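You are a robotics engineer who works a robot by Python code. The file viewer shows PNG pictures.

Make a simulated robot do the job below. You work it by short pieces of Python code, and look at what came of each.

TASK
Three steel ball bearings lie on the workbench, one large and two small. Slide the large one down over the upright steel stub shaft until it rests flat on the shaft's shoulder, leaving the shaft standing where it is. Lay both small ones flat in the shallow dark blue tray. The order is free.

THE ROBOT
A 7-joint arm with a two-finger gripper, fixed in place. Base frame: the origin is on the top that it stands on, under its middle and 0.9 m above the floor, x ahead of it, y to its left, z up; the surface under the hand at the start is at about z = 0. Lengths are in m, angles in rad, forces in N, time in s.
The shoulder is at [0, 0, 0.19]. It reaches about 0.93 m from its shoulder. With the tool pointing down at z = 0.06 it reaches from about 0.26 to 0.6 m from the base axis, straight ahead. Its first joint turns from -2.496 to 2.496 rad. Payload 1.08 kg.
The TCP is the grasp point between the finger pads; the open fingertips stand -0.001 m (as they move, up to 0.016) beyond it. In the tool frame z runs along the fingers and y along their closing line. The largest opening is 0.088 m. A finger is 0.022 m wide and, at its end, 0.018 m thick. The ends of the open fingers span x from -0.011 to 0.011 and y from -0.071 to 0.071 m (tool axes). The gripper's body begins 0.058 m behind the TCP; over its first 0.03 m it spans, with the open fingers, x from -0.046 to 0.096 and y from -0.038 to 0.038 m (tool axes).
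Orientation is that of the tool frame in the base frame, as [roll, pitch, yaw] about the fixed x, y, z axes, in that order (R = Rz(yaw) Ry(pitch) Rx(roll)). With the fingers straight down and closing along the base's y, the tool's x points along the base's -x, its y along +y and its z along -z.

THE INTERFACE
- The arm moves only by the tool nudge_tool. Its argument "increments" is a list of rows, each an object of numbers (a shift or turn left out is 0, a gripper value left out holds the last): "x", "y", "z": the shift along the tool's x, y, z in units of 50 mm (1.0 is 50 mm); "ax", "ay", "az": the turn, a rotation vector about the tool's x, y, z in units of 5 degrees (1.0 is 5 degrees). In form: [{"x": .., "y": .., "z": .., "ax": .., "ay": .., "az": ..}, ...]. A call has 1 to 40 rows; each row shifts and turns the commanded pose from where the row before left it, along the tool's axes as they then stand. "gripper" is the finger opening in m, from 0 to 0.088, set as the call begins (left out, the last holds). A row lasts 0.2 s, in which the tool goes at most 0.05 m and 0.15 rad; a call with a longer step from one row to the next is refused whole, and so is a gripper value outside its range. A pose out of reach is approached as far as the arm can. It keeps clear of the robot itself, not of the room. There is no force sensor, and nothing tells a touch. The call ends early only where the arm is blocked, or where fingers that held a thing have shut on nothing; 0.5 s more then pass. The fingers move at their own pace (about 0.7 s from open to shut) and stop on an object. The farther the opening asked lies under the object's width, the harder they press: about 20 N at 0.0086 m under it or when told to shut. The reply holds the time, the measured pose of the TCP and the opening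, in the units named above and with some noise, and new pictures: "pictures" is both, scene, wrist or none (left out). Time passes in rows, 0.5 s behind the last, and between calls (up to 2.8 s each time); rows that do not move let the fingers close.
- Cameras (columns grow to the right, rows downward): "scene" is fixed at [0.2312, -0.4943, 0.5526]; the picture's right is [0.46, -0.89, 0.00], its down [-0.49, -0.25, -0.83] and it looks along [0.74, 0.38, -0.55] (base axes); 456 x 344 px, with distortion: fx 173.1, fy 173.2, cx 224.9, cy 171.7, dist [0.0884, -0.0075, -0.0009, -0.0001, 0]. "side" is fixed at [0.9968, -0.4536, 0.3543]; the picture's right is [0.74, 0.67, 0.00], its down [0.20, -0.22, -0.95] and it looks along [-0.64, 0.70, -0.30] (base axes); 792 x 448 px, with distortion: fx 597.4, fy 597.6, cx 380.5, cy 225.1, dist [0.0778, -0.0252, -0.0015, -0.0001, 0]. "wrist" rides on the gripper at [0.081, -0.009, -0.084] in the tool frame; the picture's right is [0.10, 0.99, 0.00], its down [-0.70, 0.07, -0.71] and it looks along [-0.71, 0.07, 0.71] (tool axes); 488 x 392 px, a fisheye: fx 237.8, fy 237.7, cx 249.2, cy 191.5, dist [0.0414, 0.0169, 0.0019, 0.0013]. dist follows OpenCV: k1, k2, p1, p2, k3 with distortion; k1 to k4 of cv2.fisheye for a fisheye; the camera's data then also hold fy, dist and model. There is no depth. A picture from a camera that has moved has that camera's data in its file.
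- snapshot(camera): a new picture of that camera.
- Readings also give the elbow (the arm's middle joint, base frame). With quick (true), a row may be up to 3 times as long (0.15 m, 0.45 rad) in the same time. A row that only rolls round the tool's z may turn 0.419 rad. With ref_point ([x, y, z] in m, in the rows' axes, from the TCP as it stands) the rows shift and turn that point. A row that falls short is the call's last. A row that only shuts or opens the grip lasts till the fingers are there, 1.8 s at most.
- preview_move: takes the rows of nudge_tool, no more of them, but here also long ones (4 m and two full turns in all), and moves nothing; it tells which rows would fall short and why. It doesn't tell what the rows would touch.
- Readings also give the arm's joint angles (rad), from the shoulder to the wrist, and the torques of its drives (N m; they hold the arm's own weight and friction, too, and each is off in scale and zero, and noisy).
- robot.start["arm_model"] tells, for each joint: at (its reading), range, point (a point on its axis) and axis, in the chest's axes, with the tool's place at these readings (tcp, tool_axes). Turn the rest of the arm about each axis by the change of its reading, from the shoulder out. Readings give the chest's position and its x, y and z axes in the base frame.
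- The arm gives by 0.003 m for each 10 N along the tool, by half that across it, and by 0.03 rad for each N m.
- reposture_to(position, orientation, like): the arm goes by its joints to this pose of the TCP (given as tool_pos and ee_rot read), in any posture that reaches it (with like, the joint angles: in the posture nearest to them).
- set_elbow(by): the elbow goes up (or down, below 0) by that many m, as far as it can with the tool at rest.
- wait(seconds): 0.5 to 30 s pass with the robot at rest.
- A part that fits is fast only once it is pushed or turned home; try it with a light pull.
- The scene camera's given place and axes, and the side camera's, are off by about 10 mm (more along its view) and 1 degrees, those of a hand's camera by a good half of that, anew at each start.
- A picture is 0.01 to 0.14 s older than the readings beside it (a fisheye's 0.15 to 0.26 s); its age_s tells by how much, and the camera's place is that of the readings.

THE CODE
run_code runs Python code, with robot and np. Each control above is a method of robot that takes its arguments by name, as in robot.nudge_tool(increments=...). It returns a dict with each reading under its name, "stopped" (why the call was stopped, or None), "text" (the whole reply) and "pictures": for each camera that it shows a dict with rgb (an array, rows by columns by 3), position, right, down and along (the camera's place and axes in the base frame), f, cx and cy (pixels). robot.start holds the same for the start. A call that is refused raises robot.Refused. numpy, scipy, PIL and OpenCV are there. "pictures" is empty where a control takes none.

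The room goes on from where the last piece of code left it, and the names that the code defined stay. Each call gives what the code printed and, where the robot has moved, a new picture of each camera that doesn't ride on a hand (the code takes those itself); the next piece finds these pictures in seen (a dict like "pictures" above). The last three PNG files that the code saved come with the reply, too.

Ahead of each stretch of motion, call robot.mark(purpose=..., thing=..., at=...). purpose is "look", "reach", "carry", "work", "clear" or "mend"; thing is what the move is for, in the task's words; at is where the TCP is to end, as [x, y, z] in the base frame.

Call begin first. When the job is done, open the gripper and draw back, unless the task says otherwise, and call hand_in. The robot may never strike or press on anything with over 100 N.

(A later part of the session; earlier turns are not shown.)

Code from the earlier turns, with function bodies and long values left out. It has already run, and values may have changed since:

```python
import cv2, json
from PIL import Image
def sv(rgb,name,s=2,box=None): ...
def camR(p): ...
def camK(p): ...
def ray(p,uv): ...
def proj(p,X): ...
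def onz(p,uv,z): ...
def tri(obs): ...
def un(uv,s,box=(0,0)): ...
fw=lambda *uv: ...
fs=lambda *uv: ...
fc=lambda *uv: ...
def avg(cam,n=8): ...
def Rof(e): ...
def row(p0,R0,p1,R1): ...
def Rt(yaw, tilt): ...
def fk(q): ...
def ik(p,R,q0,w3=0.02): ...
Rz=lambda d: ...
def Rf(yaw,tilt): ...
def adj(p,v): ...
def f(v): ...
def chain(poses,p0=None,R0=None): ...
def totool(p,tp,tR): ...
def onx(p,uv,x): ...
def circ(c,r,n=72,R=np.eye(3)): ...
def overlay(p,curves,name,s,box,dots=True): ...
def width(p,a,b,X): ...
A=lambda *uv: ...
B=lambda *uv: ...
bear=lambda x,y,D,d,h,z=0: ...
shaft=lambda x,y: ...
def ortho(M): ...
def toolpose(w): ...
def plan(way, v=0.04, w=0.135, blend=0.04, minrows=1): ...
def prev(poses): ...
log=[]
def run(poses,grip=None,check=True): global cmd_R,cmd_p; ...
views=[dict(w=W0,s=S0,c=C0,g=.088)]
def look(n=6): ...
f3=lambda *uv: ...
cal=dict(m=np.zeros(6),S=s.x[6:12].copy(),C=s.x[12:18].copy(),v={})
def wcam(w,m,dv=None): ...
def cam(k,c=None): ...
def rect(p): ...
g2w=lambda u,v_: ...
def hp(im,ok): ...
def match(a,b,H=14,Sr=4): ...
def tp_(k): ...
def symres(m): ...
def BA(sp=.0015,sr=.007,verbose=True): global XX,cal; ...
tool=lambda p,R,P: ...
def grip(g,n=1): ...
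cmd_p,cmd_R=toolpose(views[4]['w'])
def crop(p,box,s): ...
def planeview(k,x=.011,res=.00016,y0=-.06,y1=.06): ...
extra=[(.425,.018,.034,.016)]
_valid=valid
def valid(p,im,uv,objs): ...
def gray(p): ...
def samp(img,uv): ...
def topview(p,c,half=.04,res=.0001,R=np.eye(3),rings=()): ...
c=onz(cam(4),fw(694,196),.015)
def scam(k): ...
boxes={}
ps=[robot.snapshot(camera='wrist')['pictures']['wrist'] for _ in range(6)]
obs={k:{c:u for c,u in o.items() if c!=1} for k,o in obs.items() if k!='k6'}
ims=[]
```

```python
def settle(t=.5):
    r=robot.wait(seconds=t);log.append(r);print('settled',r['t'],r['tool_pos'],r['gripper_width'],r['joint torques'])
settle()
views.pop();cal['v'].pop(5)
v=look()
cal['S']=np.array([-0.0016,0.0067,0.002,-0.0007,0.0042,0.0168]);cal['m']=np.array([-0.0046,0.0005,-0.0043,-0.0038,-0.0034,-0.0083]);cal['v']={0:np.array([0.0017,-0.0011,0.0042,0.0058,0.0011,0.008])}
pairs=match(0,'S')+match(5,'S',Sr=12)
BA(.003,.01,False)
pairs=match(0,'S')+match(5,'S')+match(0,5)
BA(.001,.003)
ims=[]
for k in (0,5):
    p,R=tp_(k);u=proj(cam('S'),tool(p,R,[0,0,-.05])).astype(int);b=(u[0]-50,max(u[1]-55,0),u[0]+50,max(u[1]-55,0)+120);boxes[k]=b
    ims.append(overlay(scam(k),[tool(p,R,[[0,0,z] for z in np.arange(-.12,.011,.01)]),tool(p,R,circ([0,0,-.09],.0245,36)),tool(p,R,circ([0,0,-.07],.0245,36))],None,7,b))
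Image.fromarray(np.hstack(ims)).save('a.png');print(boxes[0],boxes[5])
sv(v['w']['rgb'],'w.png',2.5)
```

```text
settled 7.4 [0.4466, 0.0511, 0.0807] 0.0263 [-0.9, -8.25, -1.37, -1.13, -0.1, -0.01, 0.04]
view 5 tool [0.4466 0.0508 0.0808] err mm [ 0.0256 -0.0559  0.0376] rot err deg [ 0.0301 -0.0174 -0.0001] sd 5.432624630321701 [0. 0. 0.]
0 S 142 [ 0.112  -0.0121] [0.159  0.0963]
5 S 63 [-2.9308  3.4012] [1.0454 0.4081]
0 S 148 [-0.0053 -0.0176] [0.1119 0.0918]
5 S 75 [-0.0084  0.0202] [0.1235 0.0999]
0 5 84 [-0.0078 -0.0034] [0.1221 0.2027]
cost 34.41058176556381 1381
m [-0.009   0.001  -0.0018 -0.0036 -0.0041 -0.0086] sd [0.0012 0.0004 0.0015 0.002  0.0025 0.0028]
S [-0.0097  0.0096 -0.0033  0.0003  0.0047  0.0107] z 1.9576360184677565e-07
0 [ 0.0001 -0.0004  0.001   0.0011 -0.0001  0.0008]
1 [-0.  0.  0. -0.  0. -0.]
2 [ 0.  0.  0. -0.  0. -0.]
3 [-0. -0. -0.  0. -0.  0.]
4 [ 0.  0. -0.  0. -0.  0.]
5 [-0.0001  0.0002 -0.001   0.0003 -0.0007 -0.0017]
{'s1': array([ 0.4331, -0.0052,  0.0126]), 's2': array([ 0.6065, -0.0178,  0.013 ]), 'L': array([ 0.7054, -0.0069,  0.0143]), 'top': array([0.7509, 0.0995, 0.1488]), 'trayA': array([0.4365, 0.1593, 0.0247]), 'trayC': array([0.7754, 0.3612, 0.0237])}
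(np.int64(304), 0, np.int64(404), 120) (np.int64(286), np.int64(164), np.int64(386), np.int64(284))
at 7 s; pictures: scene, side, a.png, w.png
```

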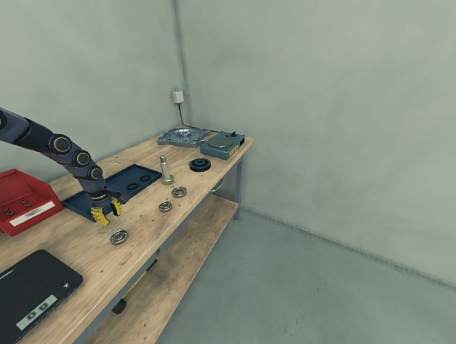

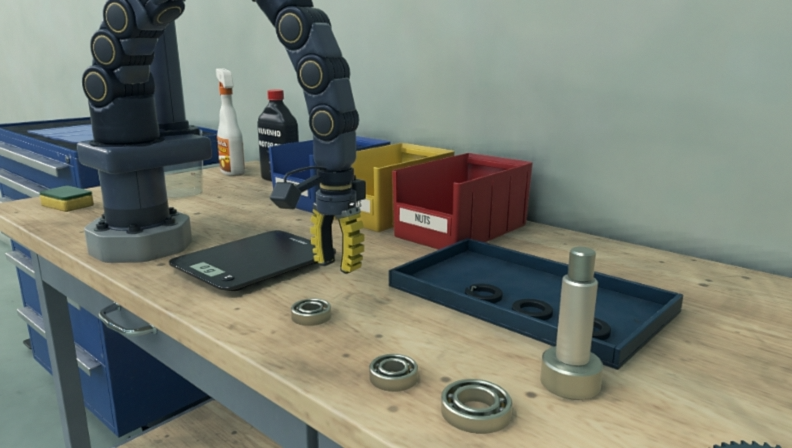

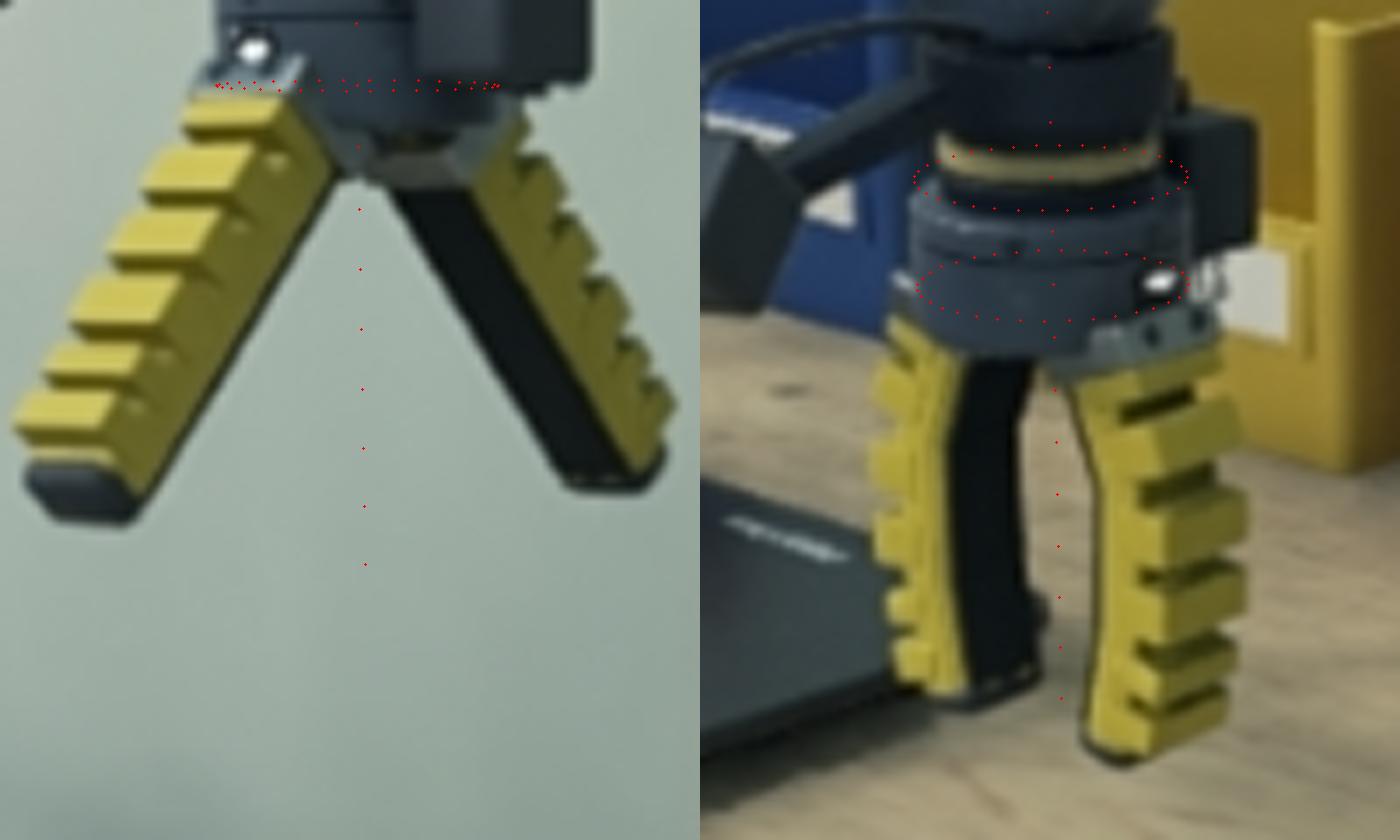

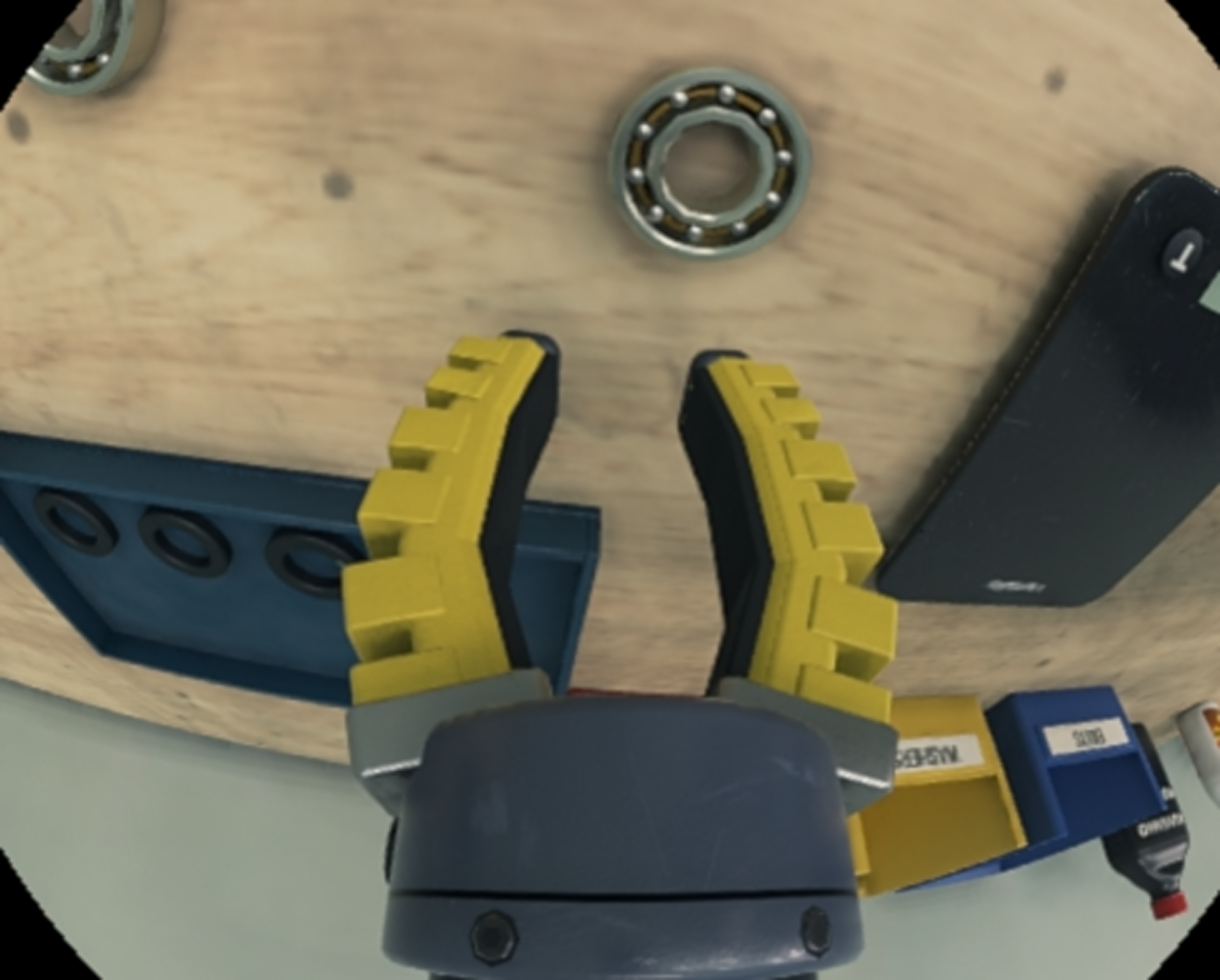

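```python
c=onz(cam(5),fw(711,163),.014);print(c,onz(cam('S'),un((372,205),12,(280,290)),.0145))
extra=[(c[0],c[1],.032,.016)]
tgt=[c[0],c[1],.0152]
robot.mark(purpose='mend',thing='small bearing',at=tgt)
run(plan([([c[0]+.002,c[1]+.003,.055],Rt(100,0)),(tgt,Rt(102,0))],v=.025,blend=.02),grip=.058)
settle();v=look()
sv(v['w']['rgb'],'w.png',2.5);sv(v['s']['rgb'],'a.png',10,(270,255,360,335))
Image.fromarray(planeview(6)).save('b.png')
```

```text
[0.4294 0.016  0.014 ] [0.43   0.0169 0.0145]
6 rows; stopped: None
t: 9.1
tool_pos: [0.4303, 0.0164, 0.014]
ee_rot: [-3.138, 0.001, -1.36]
gripper_width: 0.06
joint angles: [-0.274, 0.36, 0.26, 0.387, -0.501, 0.168, -1.531]
joint torques: [-1.03, -7.42, -0.77, -0.78, -0.24, -0.07, -0.02]
elbow: [0.3517, -0.0049, 0.3912]
joints allow a turn about the tool's z of: [4.887, -1.396]
cmd [0.4294 0.016  0.0152]
settled 9.6 [0.4302, 0.0163, 0.0141] 0.06 [-0.79, -7.94, -1.34, -0.91, -0.06, 0.02, 0.05]
view 6 tool [0.4299 0.017  0.0145] err mm [ 0.5229  0.9402 -0.6983] rot err deg [-0.0811 -0.0498  0.1278] sd 4.277129456766794 [0. 0. 0.]
at 10 s; pictures: scene, side, w.png, a.png, b.png
```

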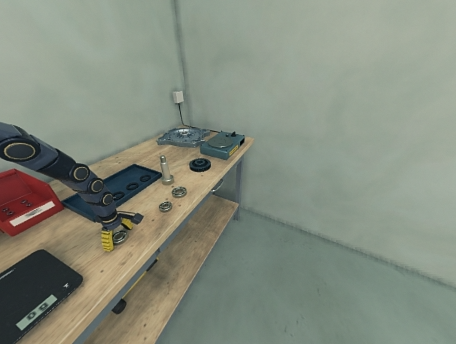

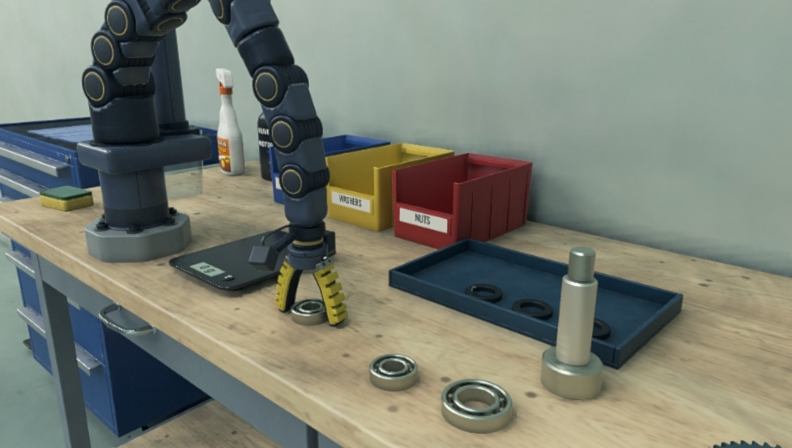

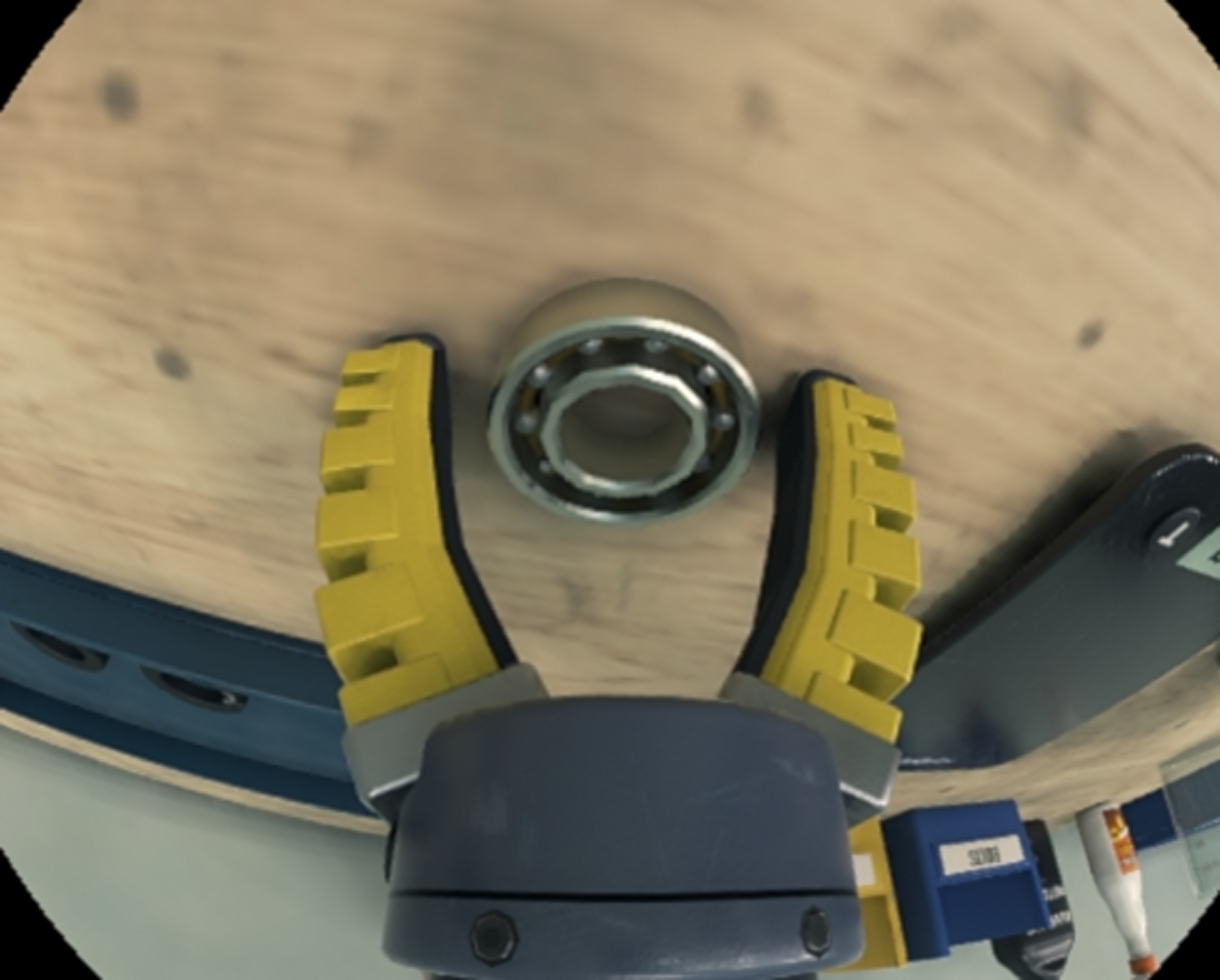

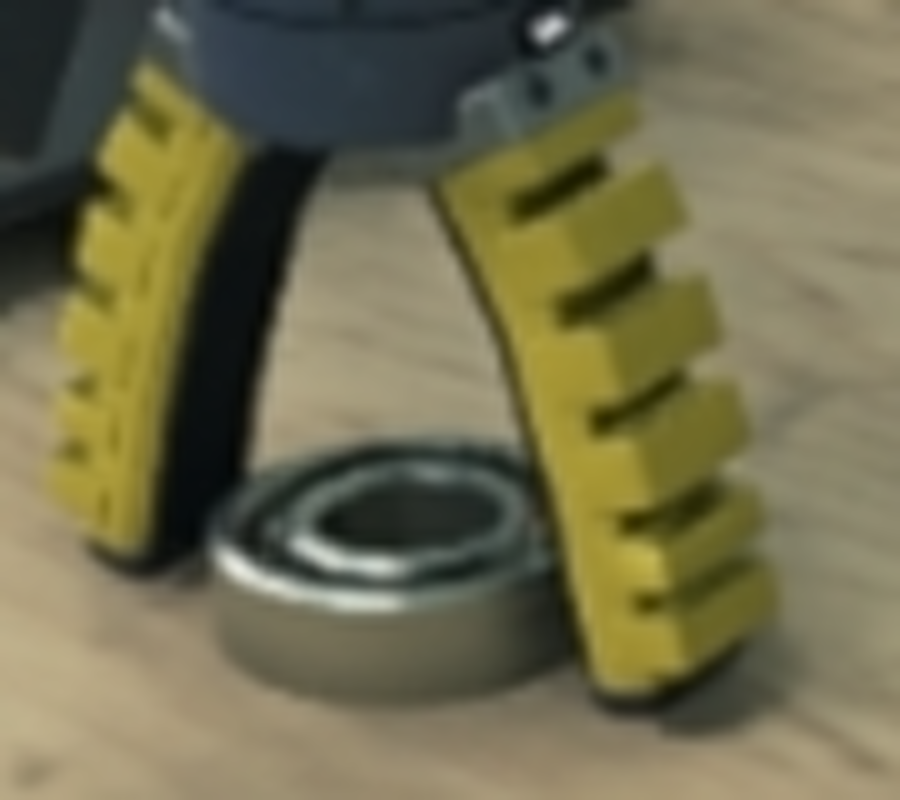

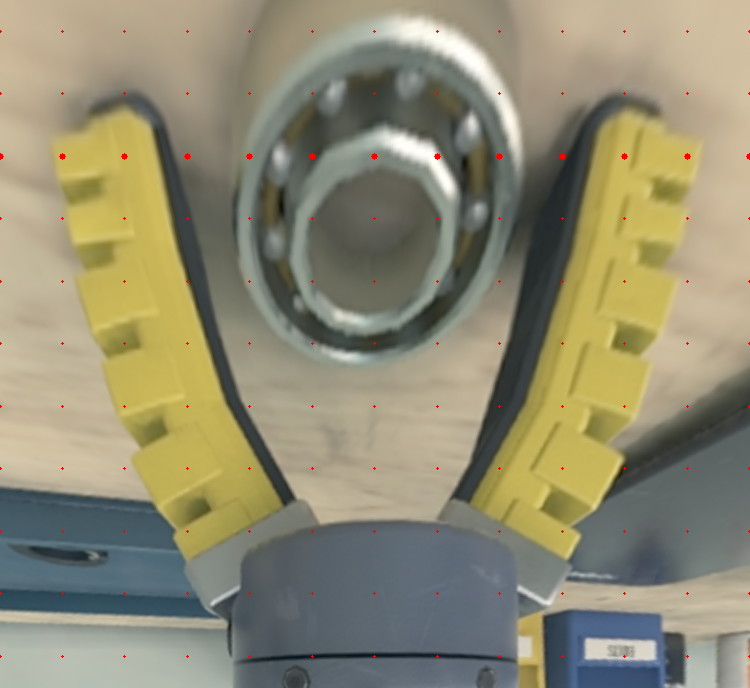

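```python
robot.mark(purpose='mend',thing='small bearing',at=list(cmd_p))
grip(.039)
print(toolpose(robot.snapshot(camera='wrist')['pictures']['wrist'])[0])
settle();v=look()
sv(v['w']['rgb'],'w.png',2.5);sv(v['s']['rgb'],'a.png',10,(270,255,360,335))
Image.fromarray(np.hstack([planeview(3),planeview(7)])).save('b.png')
```

```text
1 rows; stopped: None
t: 10.3
tool_pos: [0.4289, 0.0172, 0.015]
ee_rot: [3.139, 0.0, -1.361]
gripper_width: 0.0478
joint angles: [-0.274, 0.358, 0.258, 0.389, -0.499, 0.171, -1.525]
joint torques: [-1.06, -2.9, -0.94, 0.05, -0.09, -0.59, 0.05]
elbow: [0.3497, -0.0059, 0.3923]
joints allow a turn about the tool's z of: [4.887, -1.396]
cmd [0.4294 0.016  0.0152]
[0.43   0.0174 0.0164]
settled 10.8 [0.4289, 0.0173, 0.015] 0.0478 [-0.84, -3.19, -1.09, 0.54, -0.12, -0.42, -0.01]
view 7 tool [0.43   0.0174 0.0164] err mm [0.6656 1.3905 1.1889] rot err deg [0.015  0.0798 0.1044] sd 5.926062726746098 [0. 0. 0.]
at 11 s; pictures: scene, side, w.png, a.png, b.png
```

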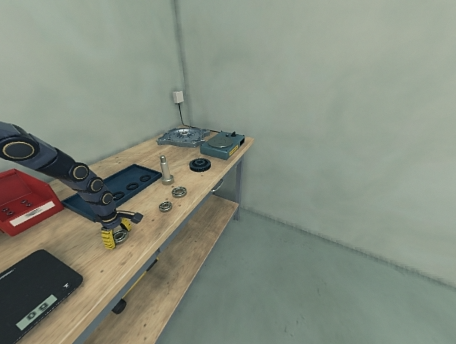

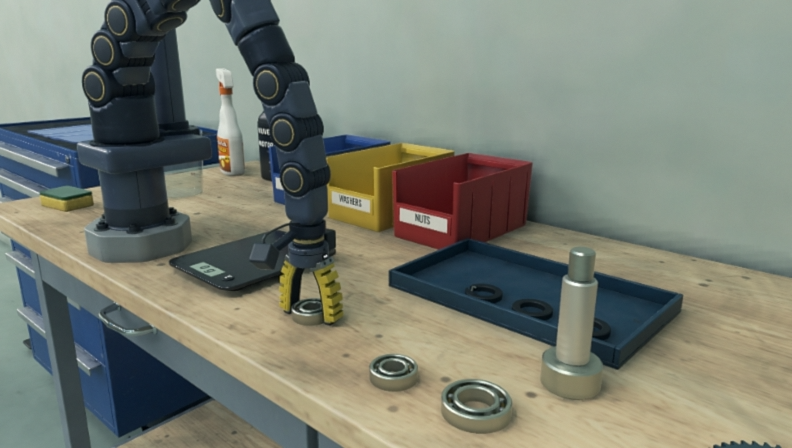

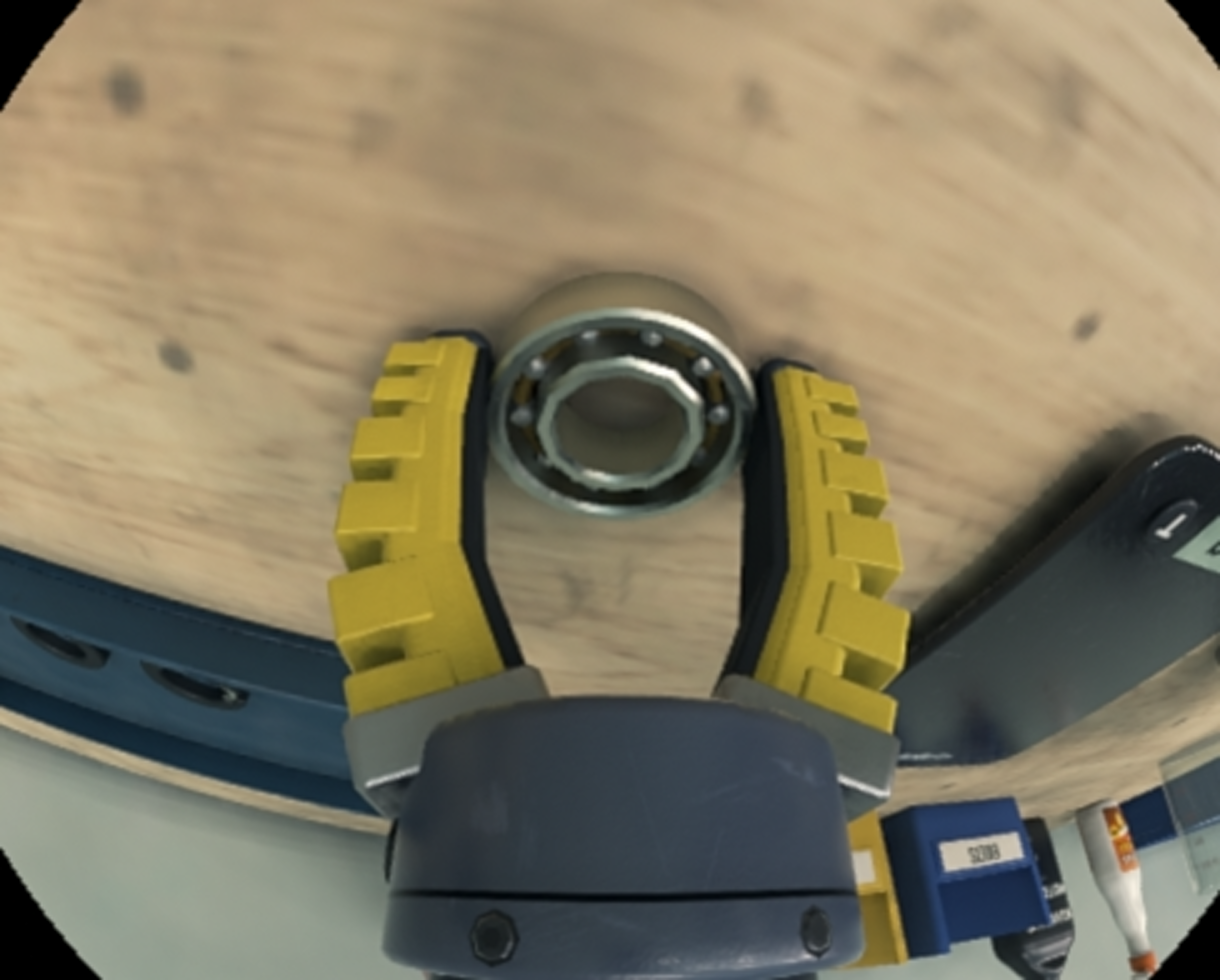

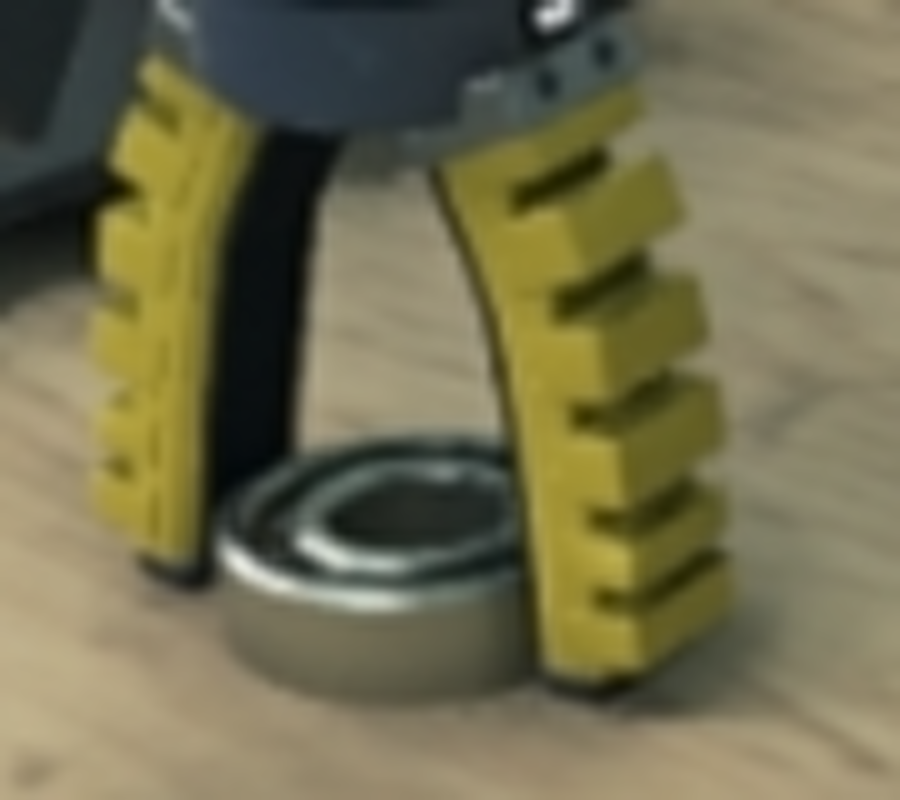

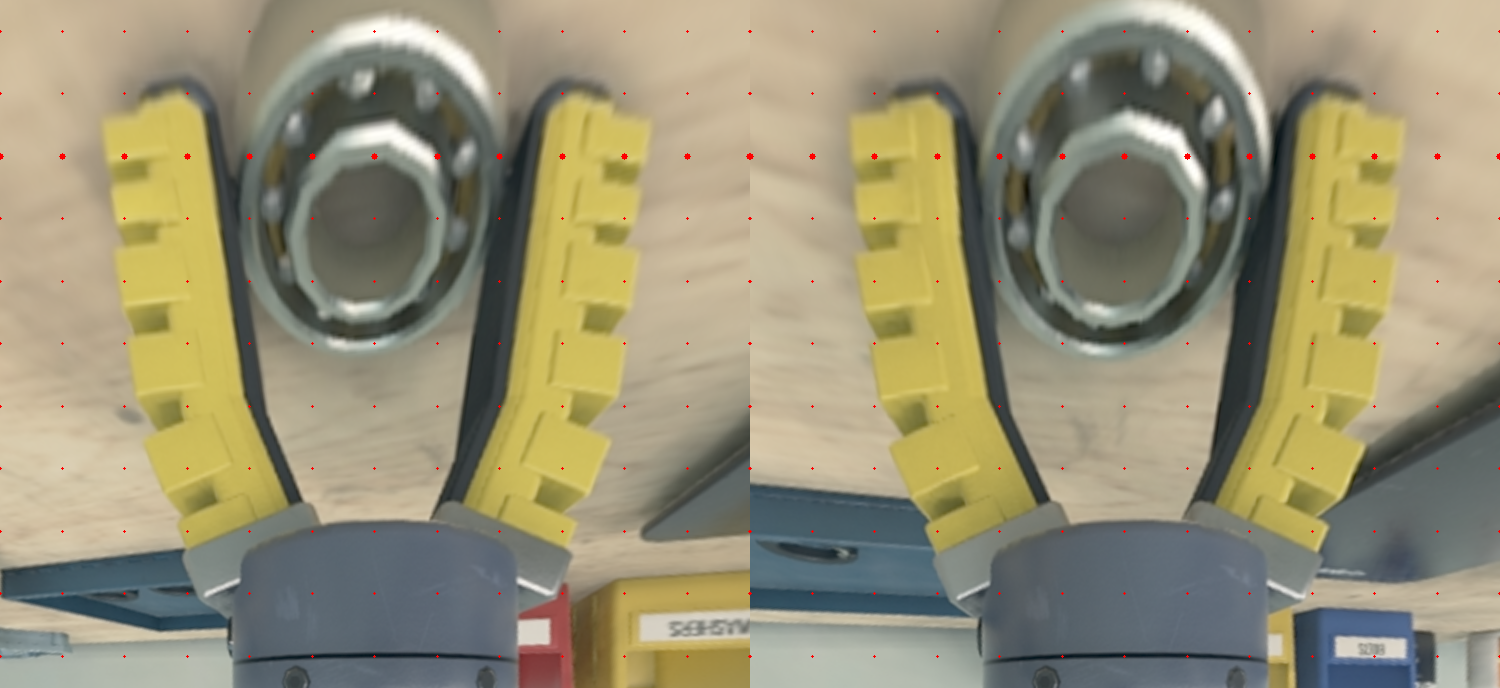

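```python
tgt=cmd_p+[0,0,.012]
robot.mark(purpose='carry',thing='small bearing',at=list(tgt))
run(plan([(tgt,cmd_R)],v=.012))
a=avg('wrist',4)
settle(1.0);v=look()
sv(v['s']['rgb'],'a.png',10,(270,255,360,335))
Image.fromarray(np.hstack([planeview(7),planeview(8)])).save('b.png')
Image.fromarray(np.hstack([crop(q,(180,95,320,220),5) for q in (a,v['w'])])).save('c.png')
def shift(a,b,box):
    A=gray(a)[box[1]:box[3],box[0]:box[2]];B=gray(b);M=np.array([[1,0,box[0]],[0,1,box[1]]],np.float32)
    cc,M=cv2.findTransformECC(A,B,M,cv2.MOTION_AFFINE,(3,100,1e-6),None,1);c=np.array([(box[2]-box[0])/2,(box[3]-box[1])/2,1]);return cc,M@c-c[:2]-box[:2],M[:,:2].ravel()
print(shift(a,v['w'],(210,130,290,195)),shift(views[7]['w'],v['w'],(210,130,290,195)))
```

```text
3 rows; stopped: None
t: 11.9
tool_pos: [0.4284, 0.018, 0.0263]
ee_rot: [3.141, 0.0, -1.361]
gripper_width: 0.0568
joint angles: [-0.262, 0.346, 0.25, 0.394, -0.506, 0.175, -1.511]
joint torques: [-0.94, -8.47, -1.42, -0.69, 0.01, -0.03, 0.0]
elbow: [0.3479, -0.0028, 0.4054]
joints allow a turn about the tool's z of: [4.887, -1.396]
cmd [0.4294 0.016  0.0272]
settled 13.1 [0.4282, 0.018, 0.0268] 0.0426 [-1.03, -6.12, -1.14, -1.71, -0.12, -0.53, 0.04]
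view 8 tool [0.4284 0.0177 0.0287] err mm [-0.9379  1.636   1.5467] rot err deg [-0.0881  0.0732  0.1141] sd 4.683802753238886 [0. 0. 0.]
Traceback (most recent call last):
  File "code21", line 13, in <module>
    print(shift(a,v['w'],(210,130,290,195)),shift(views[7]['w'],v['w'],(210,130,290,195)))
                                            ~~~~~^^^^^^^^^^^^^^^^^^^^^^^^^^^^^^^^^^^^^^^^
  File "code21", line 12, in shift
    cc,M=cv2.findTransformECC(A,B,M,cv2.MOTION_AFFINE,(3,100,1e-6),None,1);c=np.array([(box[2]-box[0])/2,(box[3]-box[1])/2,1]);return cc,M@c-c[:2]-box[:2],M[:,:2].ravel()
         ~~~~~~~~~~~~~~~~~~~~^^^^^^^^^^^^^^^^^^^^^^^^^^^^^^^^^^^^^^^^^^^^^
cv2.error: OpenCV(4.12.0) /io/opencv/modules/video/src/ecc.cpp:589: error: (-7:Iterations do not converge) The algorithm stopped before its convergence. The correlation is going to be minimized. Images may be uncorrelated or non-overlapped in function 'findTransformECC'
at 13 s; pictures: scene, side, a.png, b.png, c.png
```

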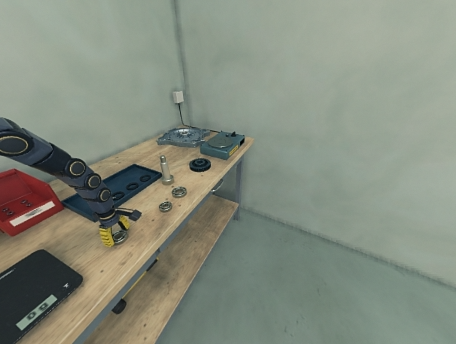

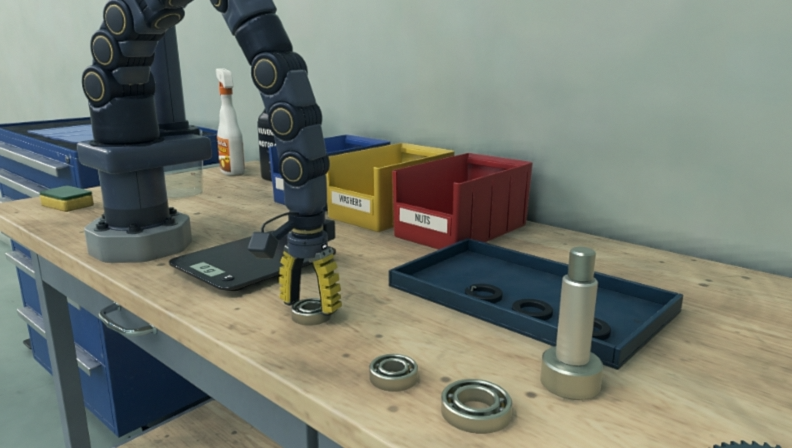

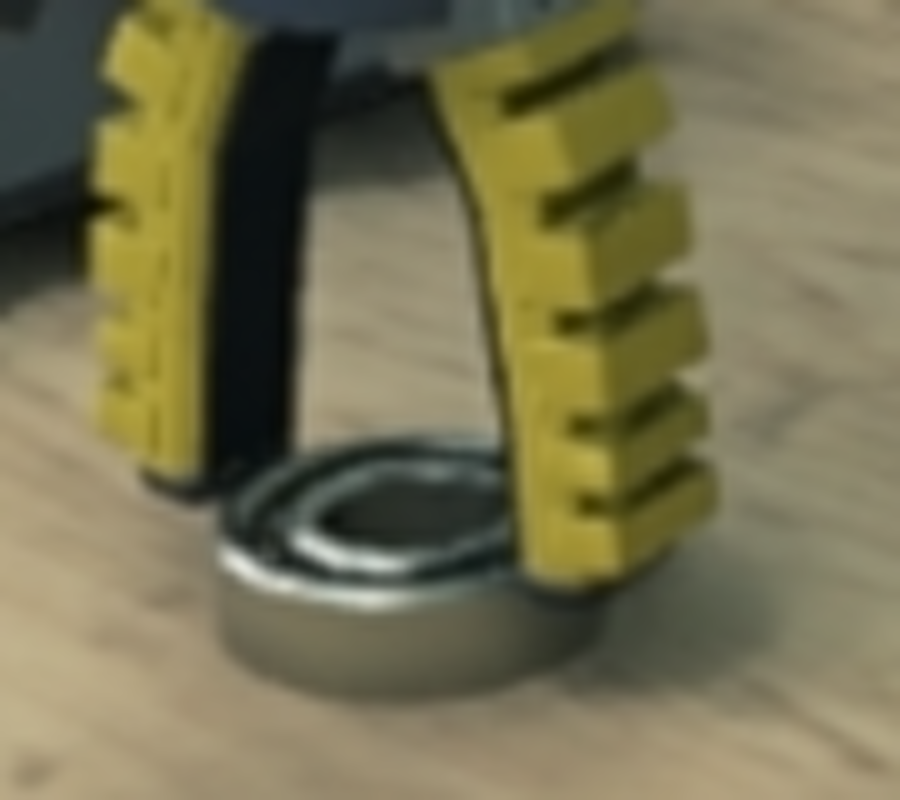

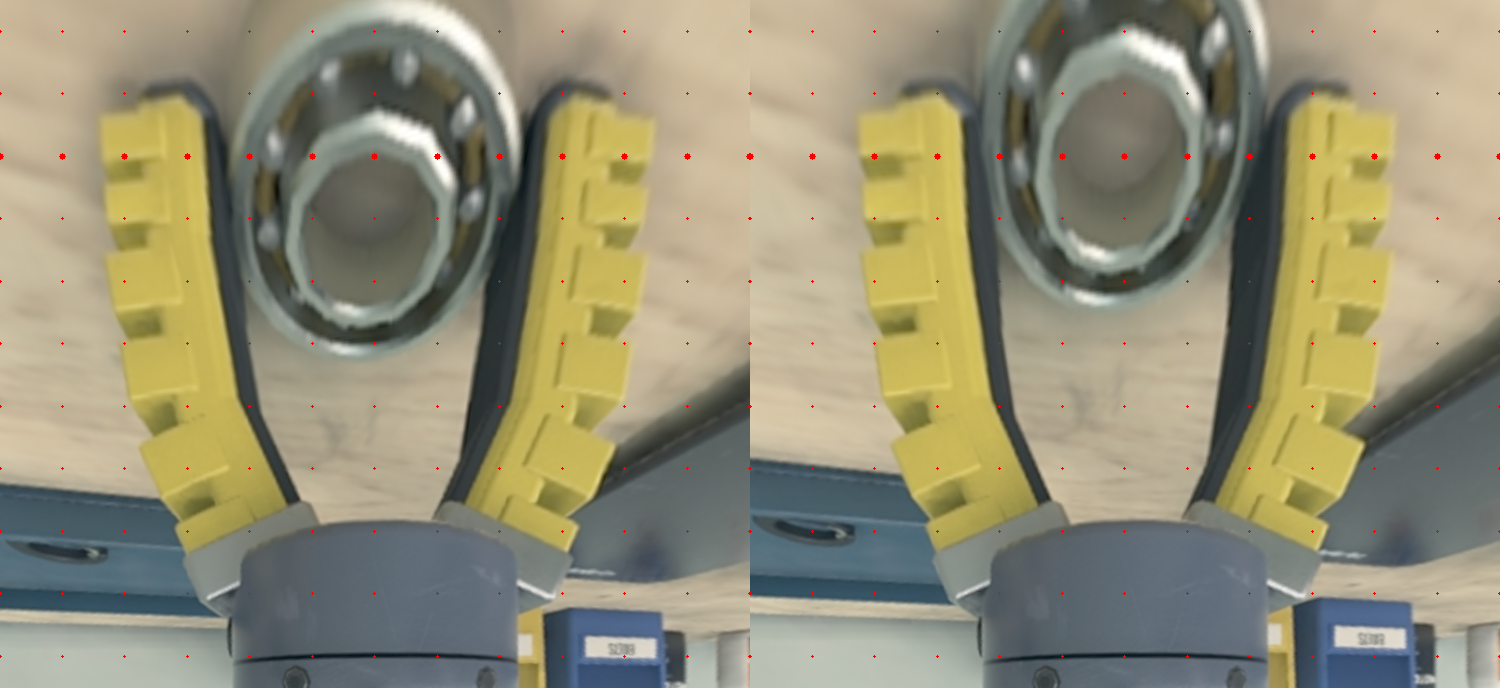

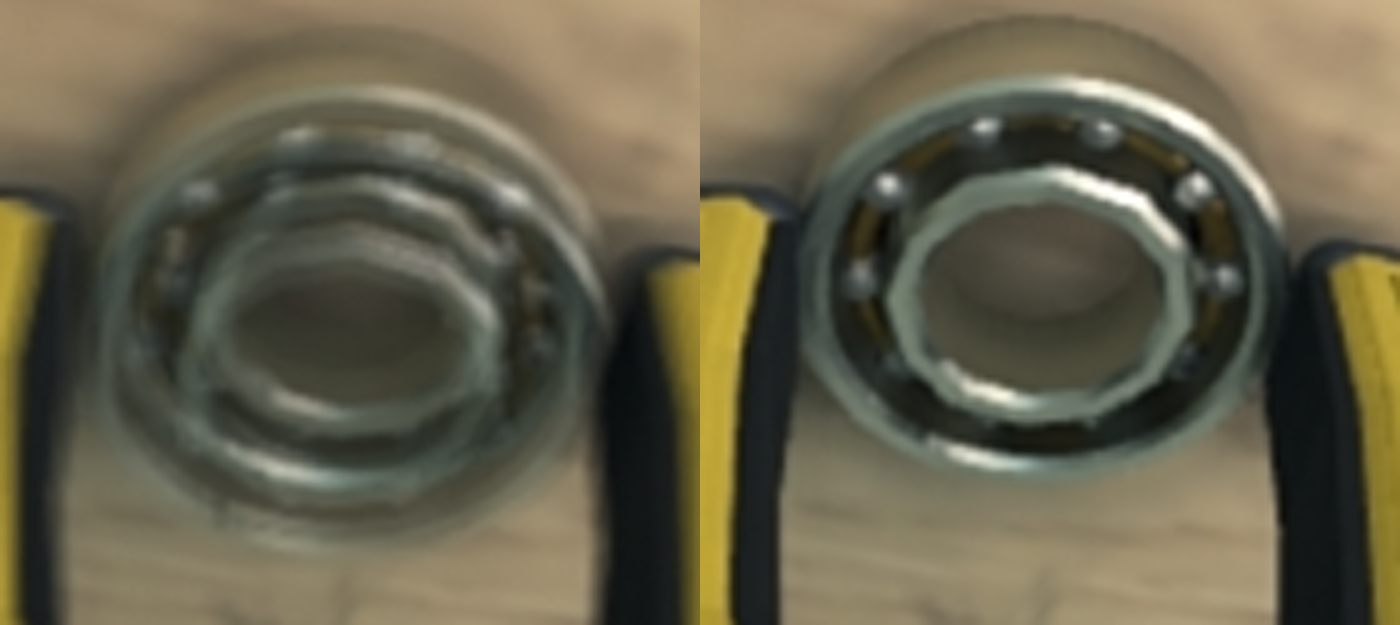

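```python
for r in log[-4:]: print({k:v for k,v in r.items() if k not in('pictures','text','chest axes','chest position')});print()
print(chain([(cmd_p+[0,0,.004],cmd_R)],cmd_p,cmd_R))
sv(a['rgb'],'w.png',2.5);print(a['age_s'])
Image.fromarray(np.vstack([crop(q,(125,90,375,290),4)[:560] for q in (views[7]['w'],a)])).save('c.png')
```

```text
{'stopped': None, 't': 10.3, 'tool_pos': [0.4289, 0.0172, 0.015], 'ee_rot': [3.139, 0.0, -1.361], 'gripper_width': 0.0478, 'joint angles': [-0.274, 0.358, 0.258, 0.389, -0.499, 0.171, -1.525], 'joint torques': [-1.06, -2.9, -0.94, 0.05, -0.09, -0.59, 0.05], 'elbow': [0.3497, -0.0059, 0.3923], "joints allow a turn about the tool's z of": [4.887, -1.396]}

{'stopped': None, 't': 10.8, 'tool_pos': [0.4289, 0.0173, 0.015], 'ee_rot': [3.141, 0.0, -1.361], 'gripper_width': 0.0478, 'joint angles': [-0.274, 0.358, 0.258, 0.389, -0.499, 0.171, -1.525], 'joint torques': [-0.84, -3.19, -1.09, 0.54, -0.12, -0.42, -0.01], 'elbow': [0.3497, -0.0059, 0.3923]}

{'stopped': None, 't': 11.9, 'tool_pos': [0.4284, 0.018, 0.0263], 'ee_rot': [3.141, 0.0, -1.361], 'gripper_width': 0.0568, 'joint angles': [-0.262, 0.346, 0.25, 0.394, -0.506, 0.175, -1.511], 'joint torques': [-0.94, -8.47, -1.42, -0.69, 0.01, -0.03, 0.0], 'elbow': [0.3479, -0.0028, 0.4054], "joints allow a turn about the tool's z of": [4.887, -1.396]}

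{'stopped': None, 't': 13.1, 'tool_pos': [0.4282, 0.018, 0.0268], 'ee_rot': [3.141, 0.0, -1.361], 'gripper_width': 0.0426, 'joint angles': [-0.262, 0.346, 0.25, 0.396, -0.506, 0.176, -1.511], 'joint torques': [-1.03, -6.12, -1.14, -1.71, -0.12, -0.53, 0.04], 'elbow': [0.3443, -0.0052, 0.4063]}

[{'x': 0.0, 'y': 0.0, 'z': -0.08, 'ax': 0.0, 'ay': 0.0, 'az': 0.0}]
0.217
at 13 s; pictures: w.png, c.png
```

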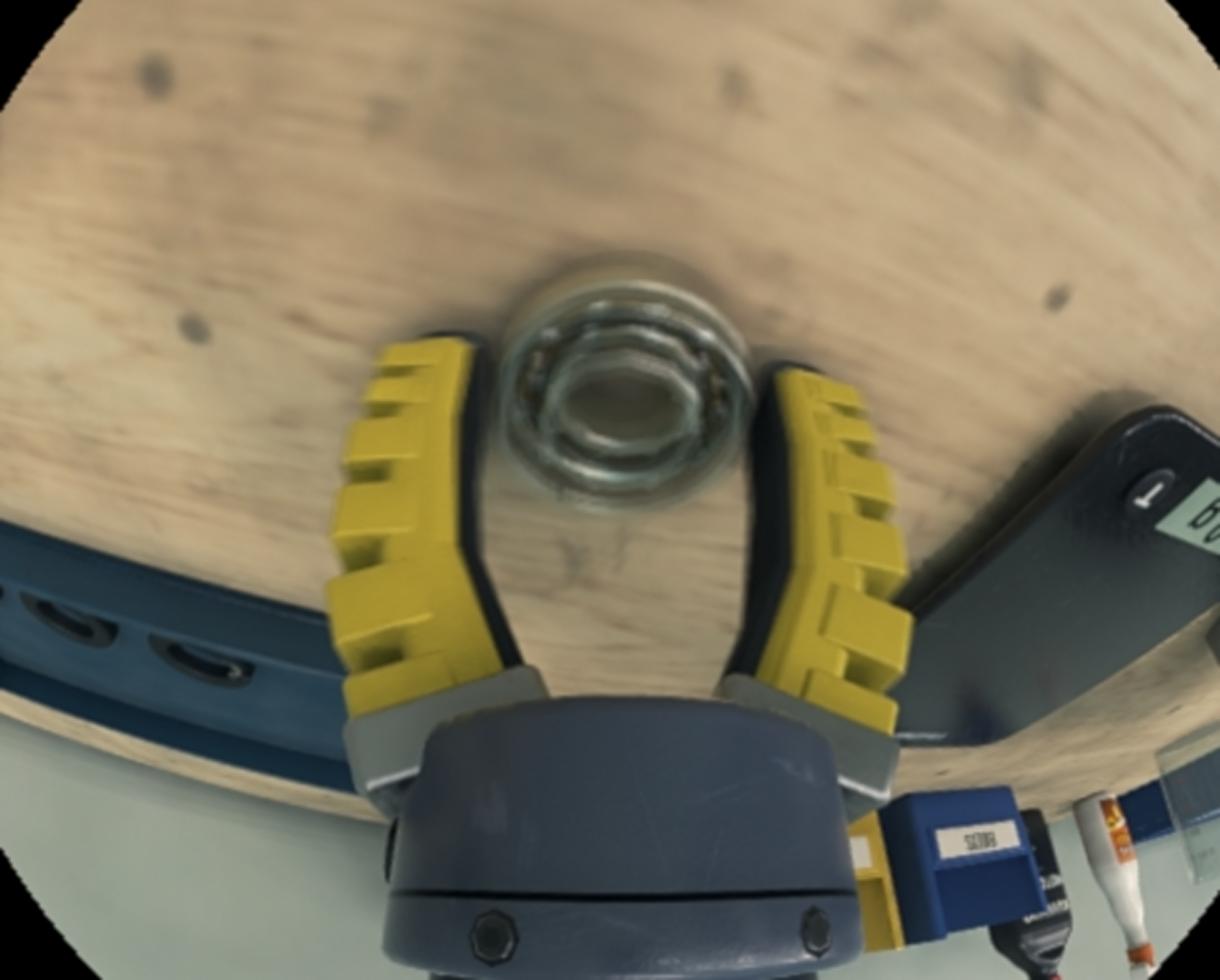

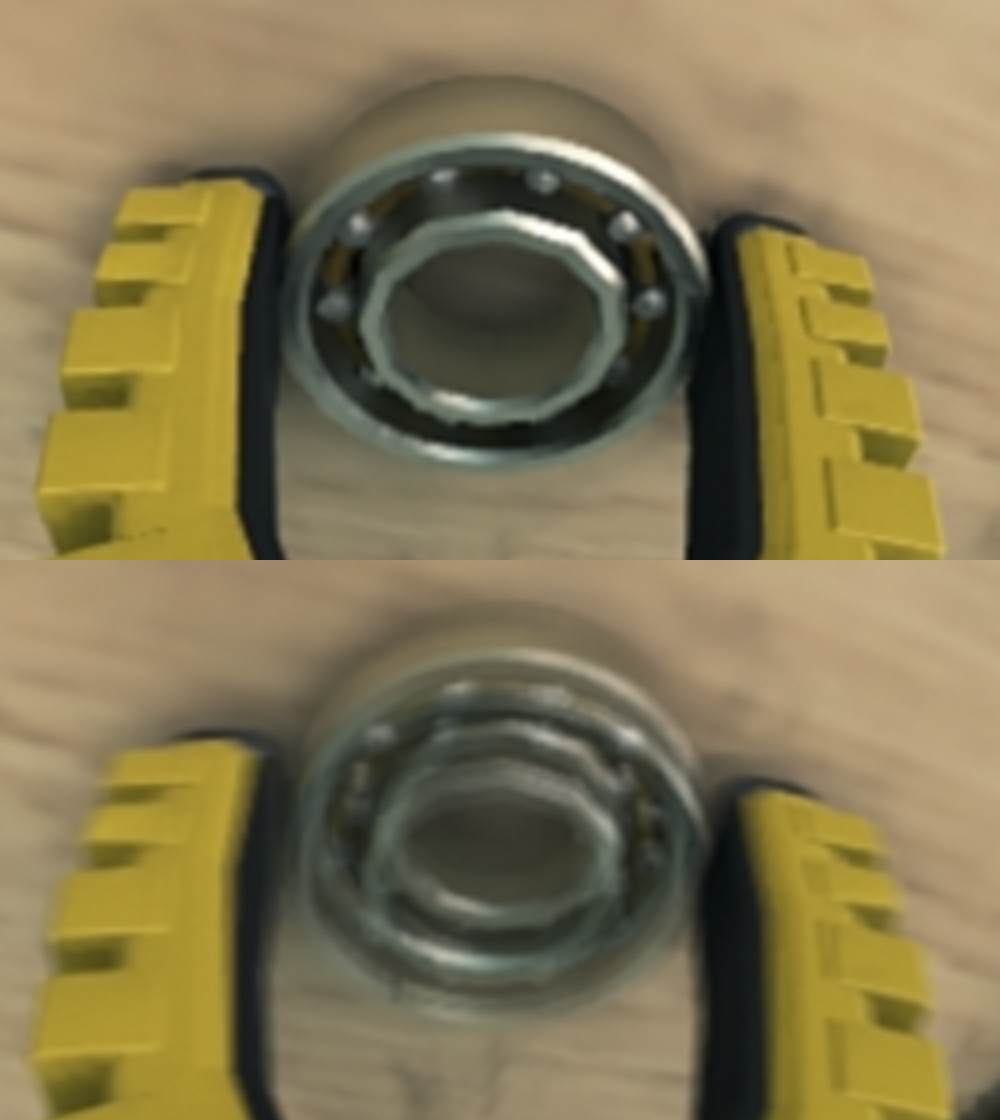

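```python
c=onz(cam(8),un((1040-700,277),5,(180,95)),.014);print(c)
tgt=np.array([c[0]+.0003,c[1]-.001,.0168])
robot.mark(purpose='mend',thing='small bearing',at=list(tgt))
run([(cmd_p,cmd_R)]+plan([(tgt,cmd_R)],v=.015),grip=.056)
grip(.038)
b=avg('wrist',4)
tgt=cmd_p+[0,0,.011]
robot.mark(purpose='carry',thing='small bearing',at=list(tgt))
run(plan([(tgt,cmd_R)],v=.012),grip=.038)
a=avg('wrist',4)
settle(1.0);v=look()
sv(v['s']['rgb'],'a.png',10,(270,255,360,335))
Image.fromarray(np.hstack([crop(q,(180,95,320,220),4) for q in (b,a,v['w'])])).save('c.png')
try: print(shift(a,v['w'],(210,130,290,195)),shift(b,v['w'],(210,130,290,195)))
except Exception as e: print('no match')
```

```text
[0.4289 0.0168 0.014 ]
3 rows; stopped: None
t: 14.3
tool_pos: [0.4299, 0.0166, 0.017]
ee_rot: [3.141, 0.0, -1.361]
gripper_width: 0.058
joint angles: [-0.271, 0.358, 0.258, 0.389, -0.501, 0.171, -1.527]
joint torques: [-1.11, -8.27, -1.69, -0.77, -0.04, -0.03, 0.09]
elbow: [0.351, -0.0028, 0.3954]
joints allow a turn about the tool's z of: [4.887, -1.396]
cmd [0.4292 0.0158 0.0168]
1 rows; stopped: None
t: 14.8
tool_pos: [0.4302, 0.0167, 0.0175]
ee_rot: [-3.141, 0.003, -1.361]
gripper_width: 0.0472
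joint angles: [-0.271, 0.356, 0.258, 0.389, -0.501, 0.171, -1.525]
joint torques: [-0.76, -6.22, -0.79, 0.46, -0.08, 0.55, 0.06]
elbow: [0.351, -0.0028, 0.3954]
joints allow a turn about the tool's z of: [4.887, -1.396]
cmd [0.4292 0.0158 0.0168]
3 rows; stopped: None
t: 15.9
tool_pos: [0.4283, 0.0176, 0.0252]
ee_rot: [3.138, 0.003, -1.361]
gripper_width: 0.0461
joint angles: [-0.262, 0.347, 0.253, 0.394, -0.506, 0.176, -1.517]
joint torques: [-0.54, -10.06, -0.98, -1.67, -0.12, -0.05, 0.01]
elbow: [0.3499, -0.0062, 0.4028]
joints allow a turn about the tool's z of: [4.887, -1.396]
cmd [0.4292 0.0158 0.0278]
settled 16.9 [0.4293, 0.0163, 0.026] 0.0461 [-0.71, -9.57, -1.63, -1.56, -0.05, -0.04, 0.0]
view 9 tool [0.4293 0.0156 0.026 ] err mm [ 0.1243 -0.1181 -1.7562] rot err deg [-0.0544 -0.0359  0.074 ] sd 4.358465545656142 [0. 0. 0.]
(0.9994259051112343, array([ 0.0015, -0.0085]), array([ 1.0001, -0.0002,  0.0003,  0.9995], dtype=float32)) (0.9810611219083292, array([ 0.2532, -0.3659]), array([ 0.9998, -0.0111,  0.0073,  0.9997], dtype=float32))
at 17 s; pictures: scene, side, a.png, c.png
```

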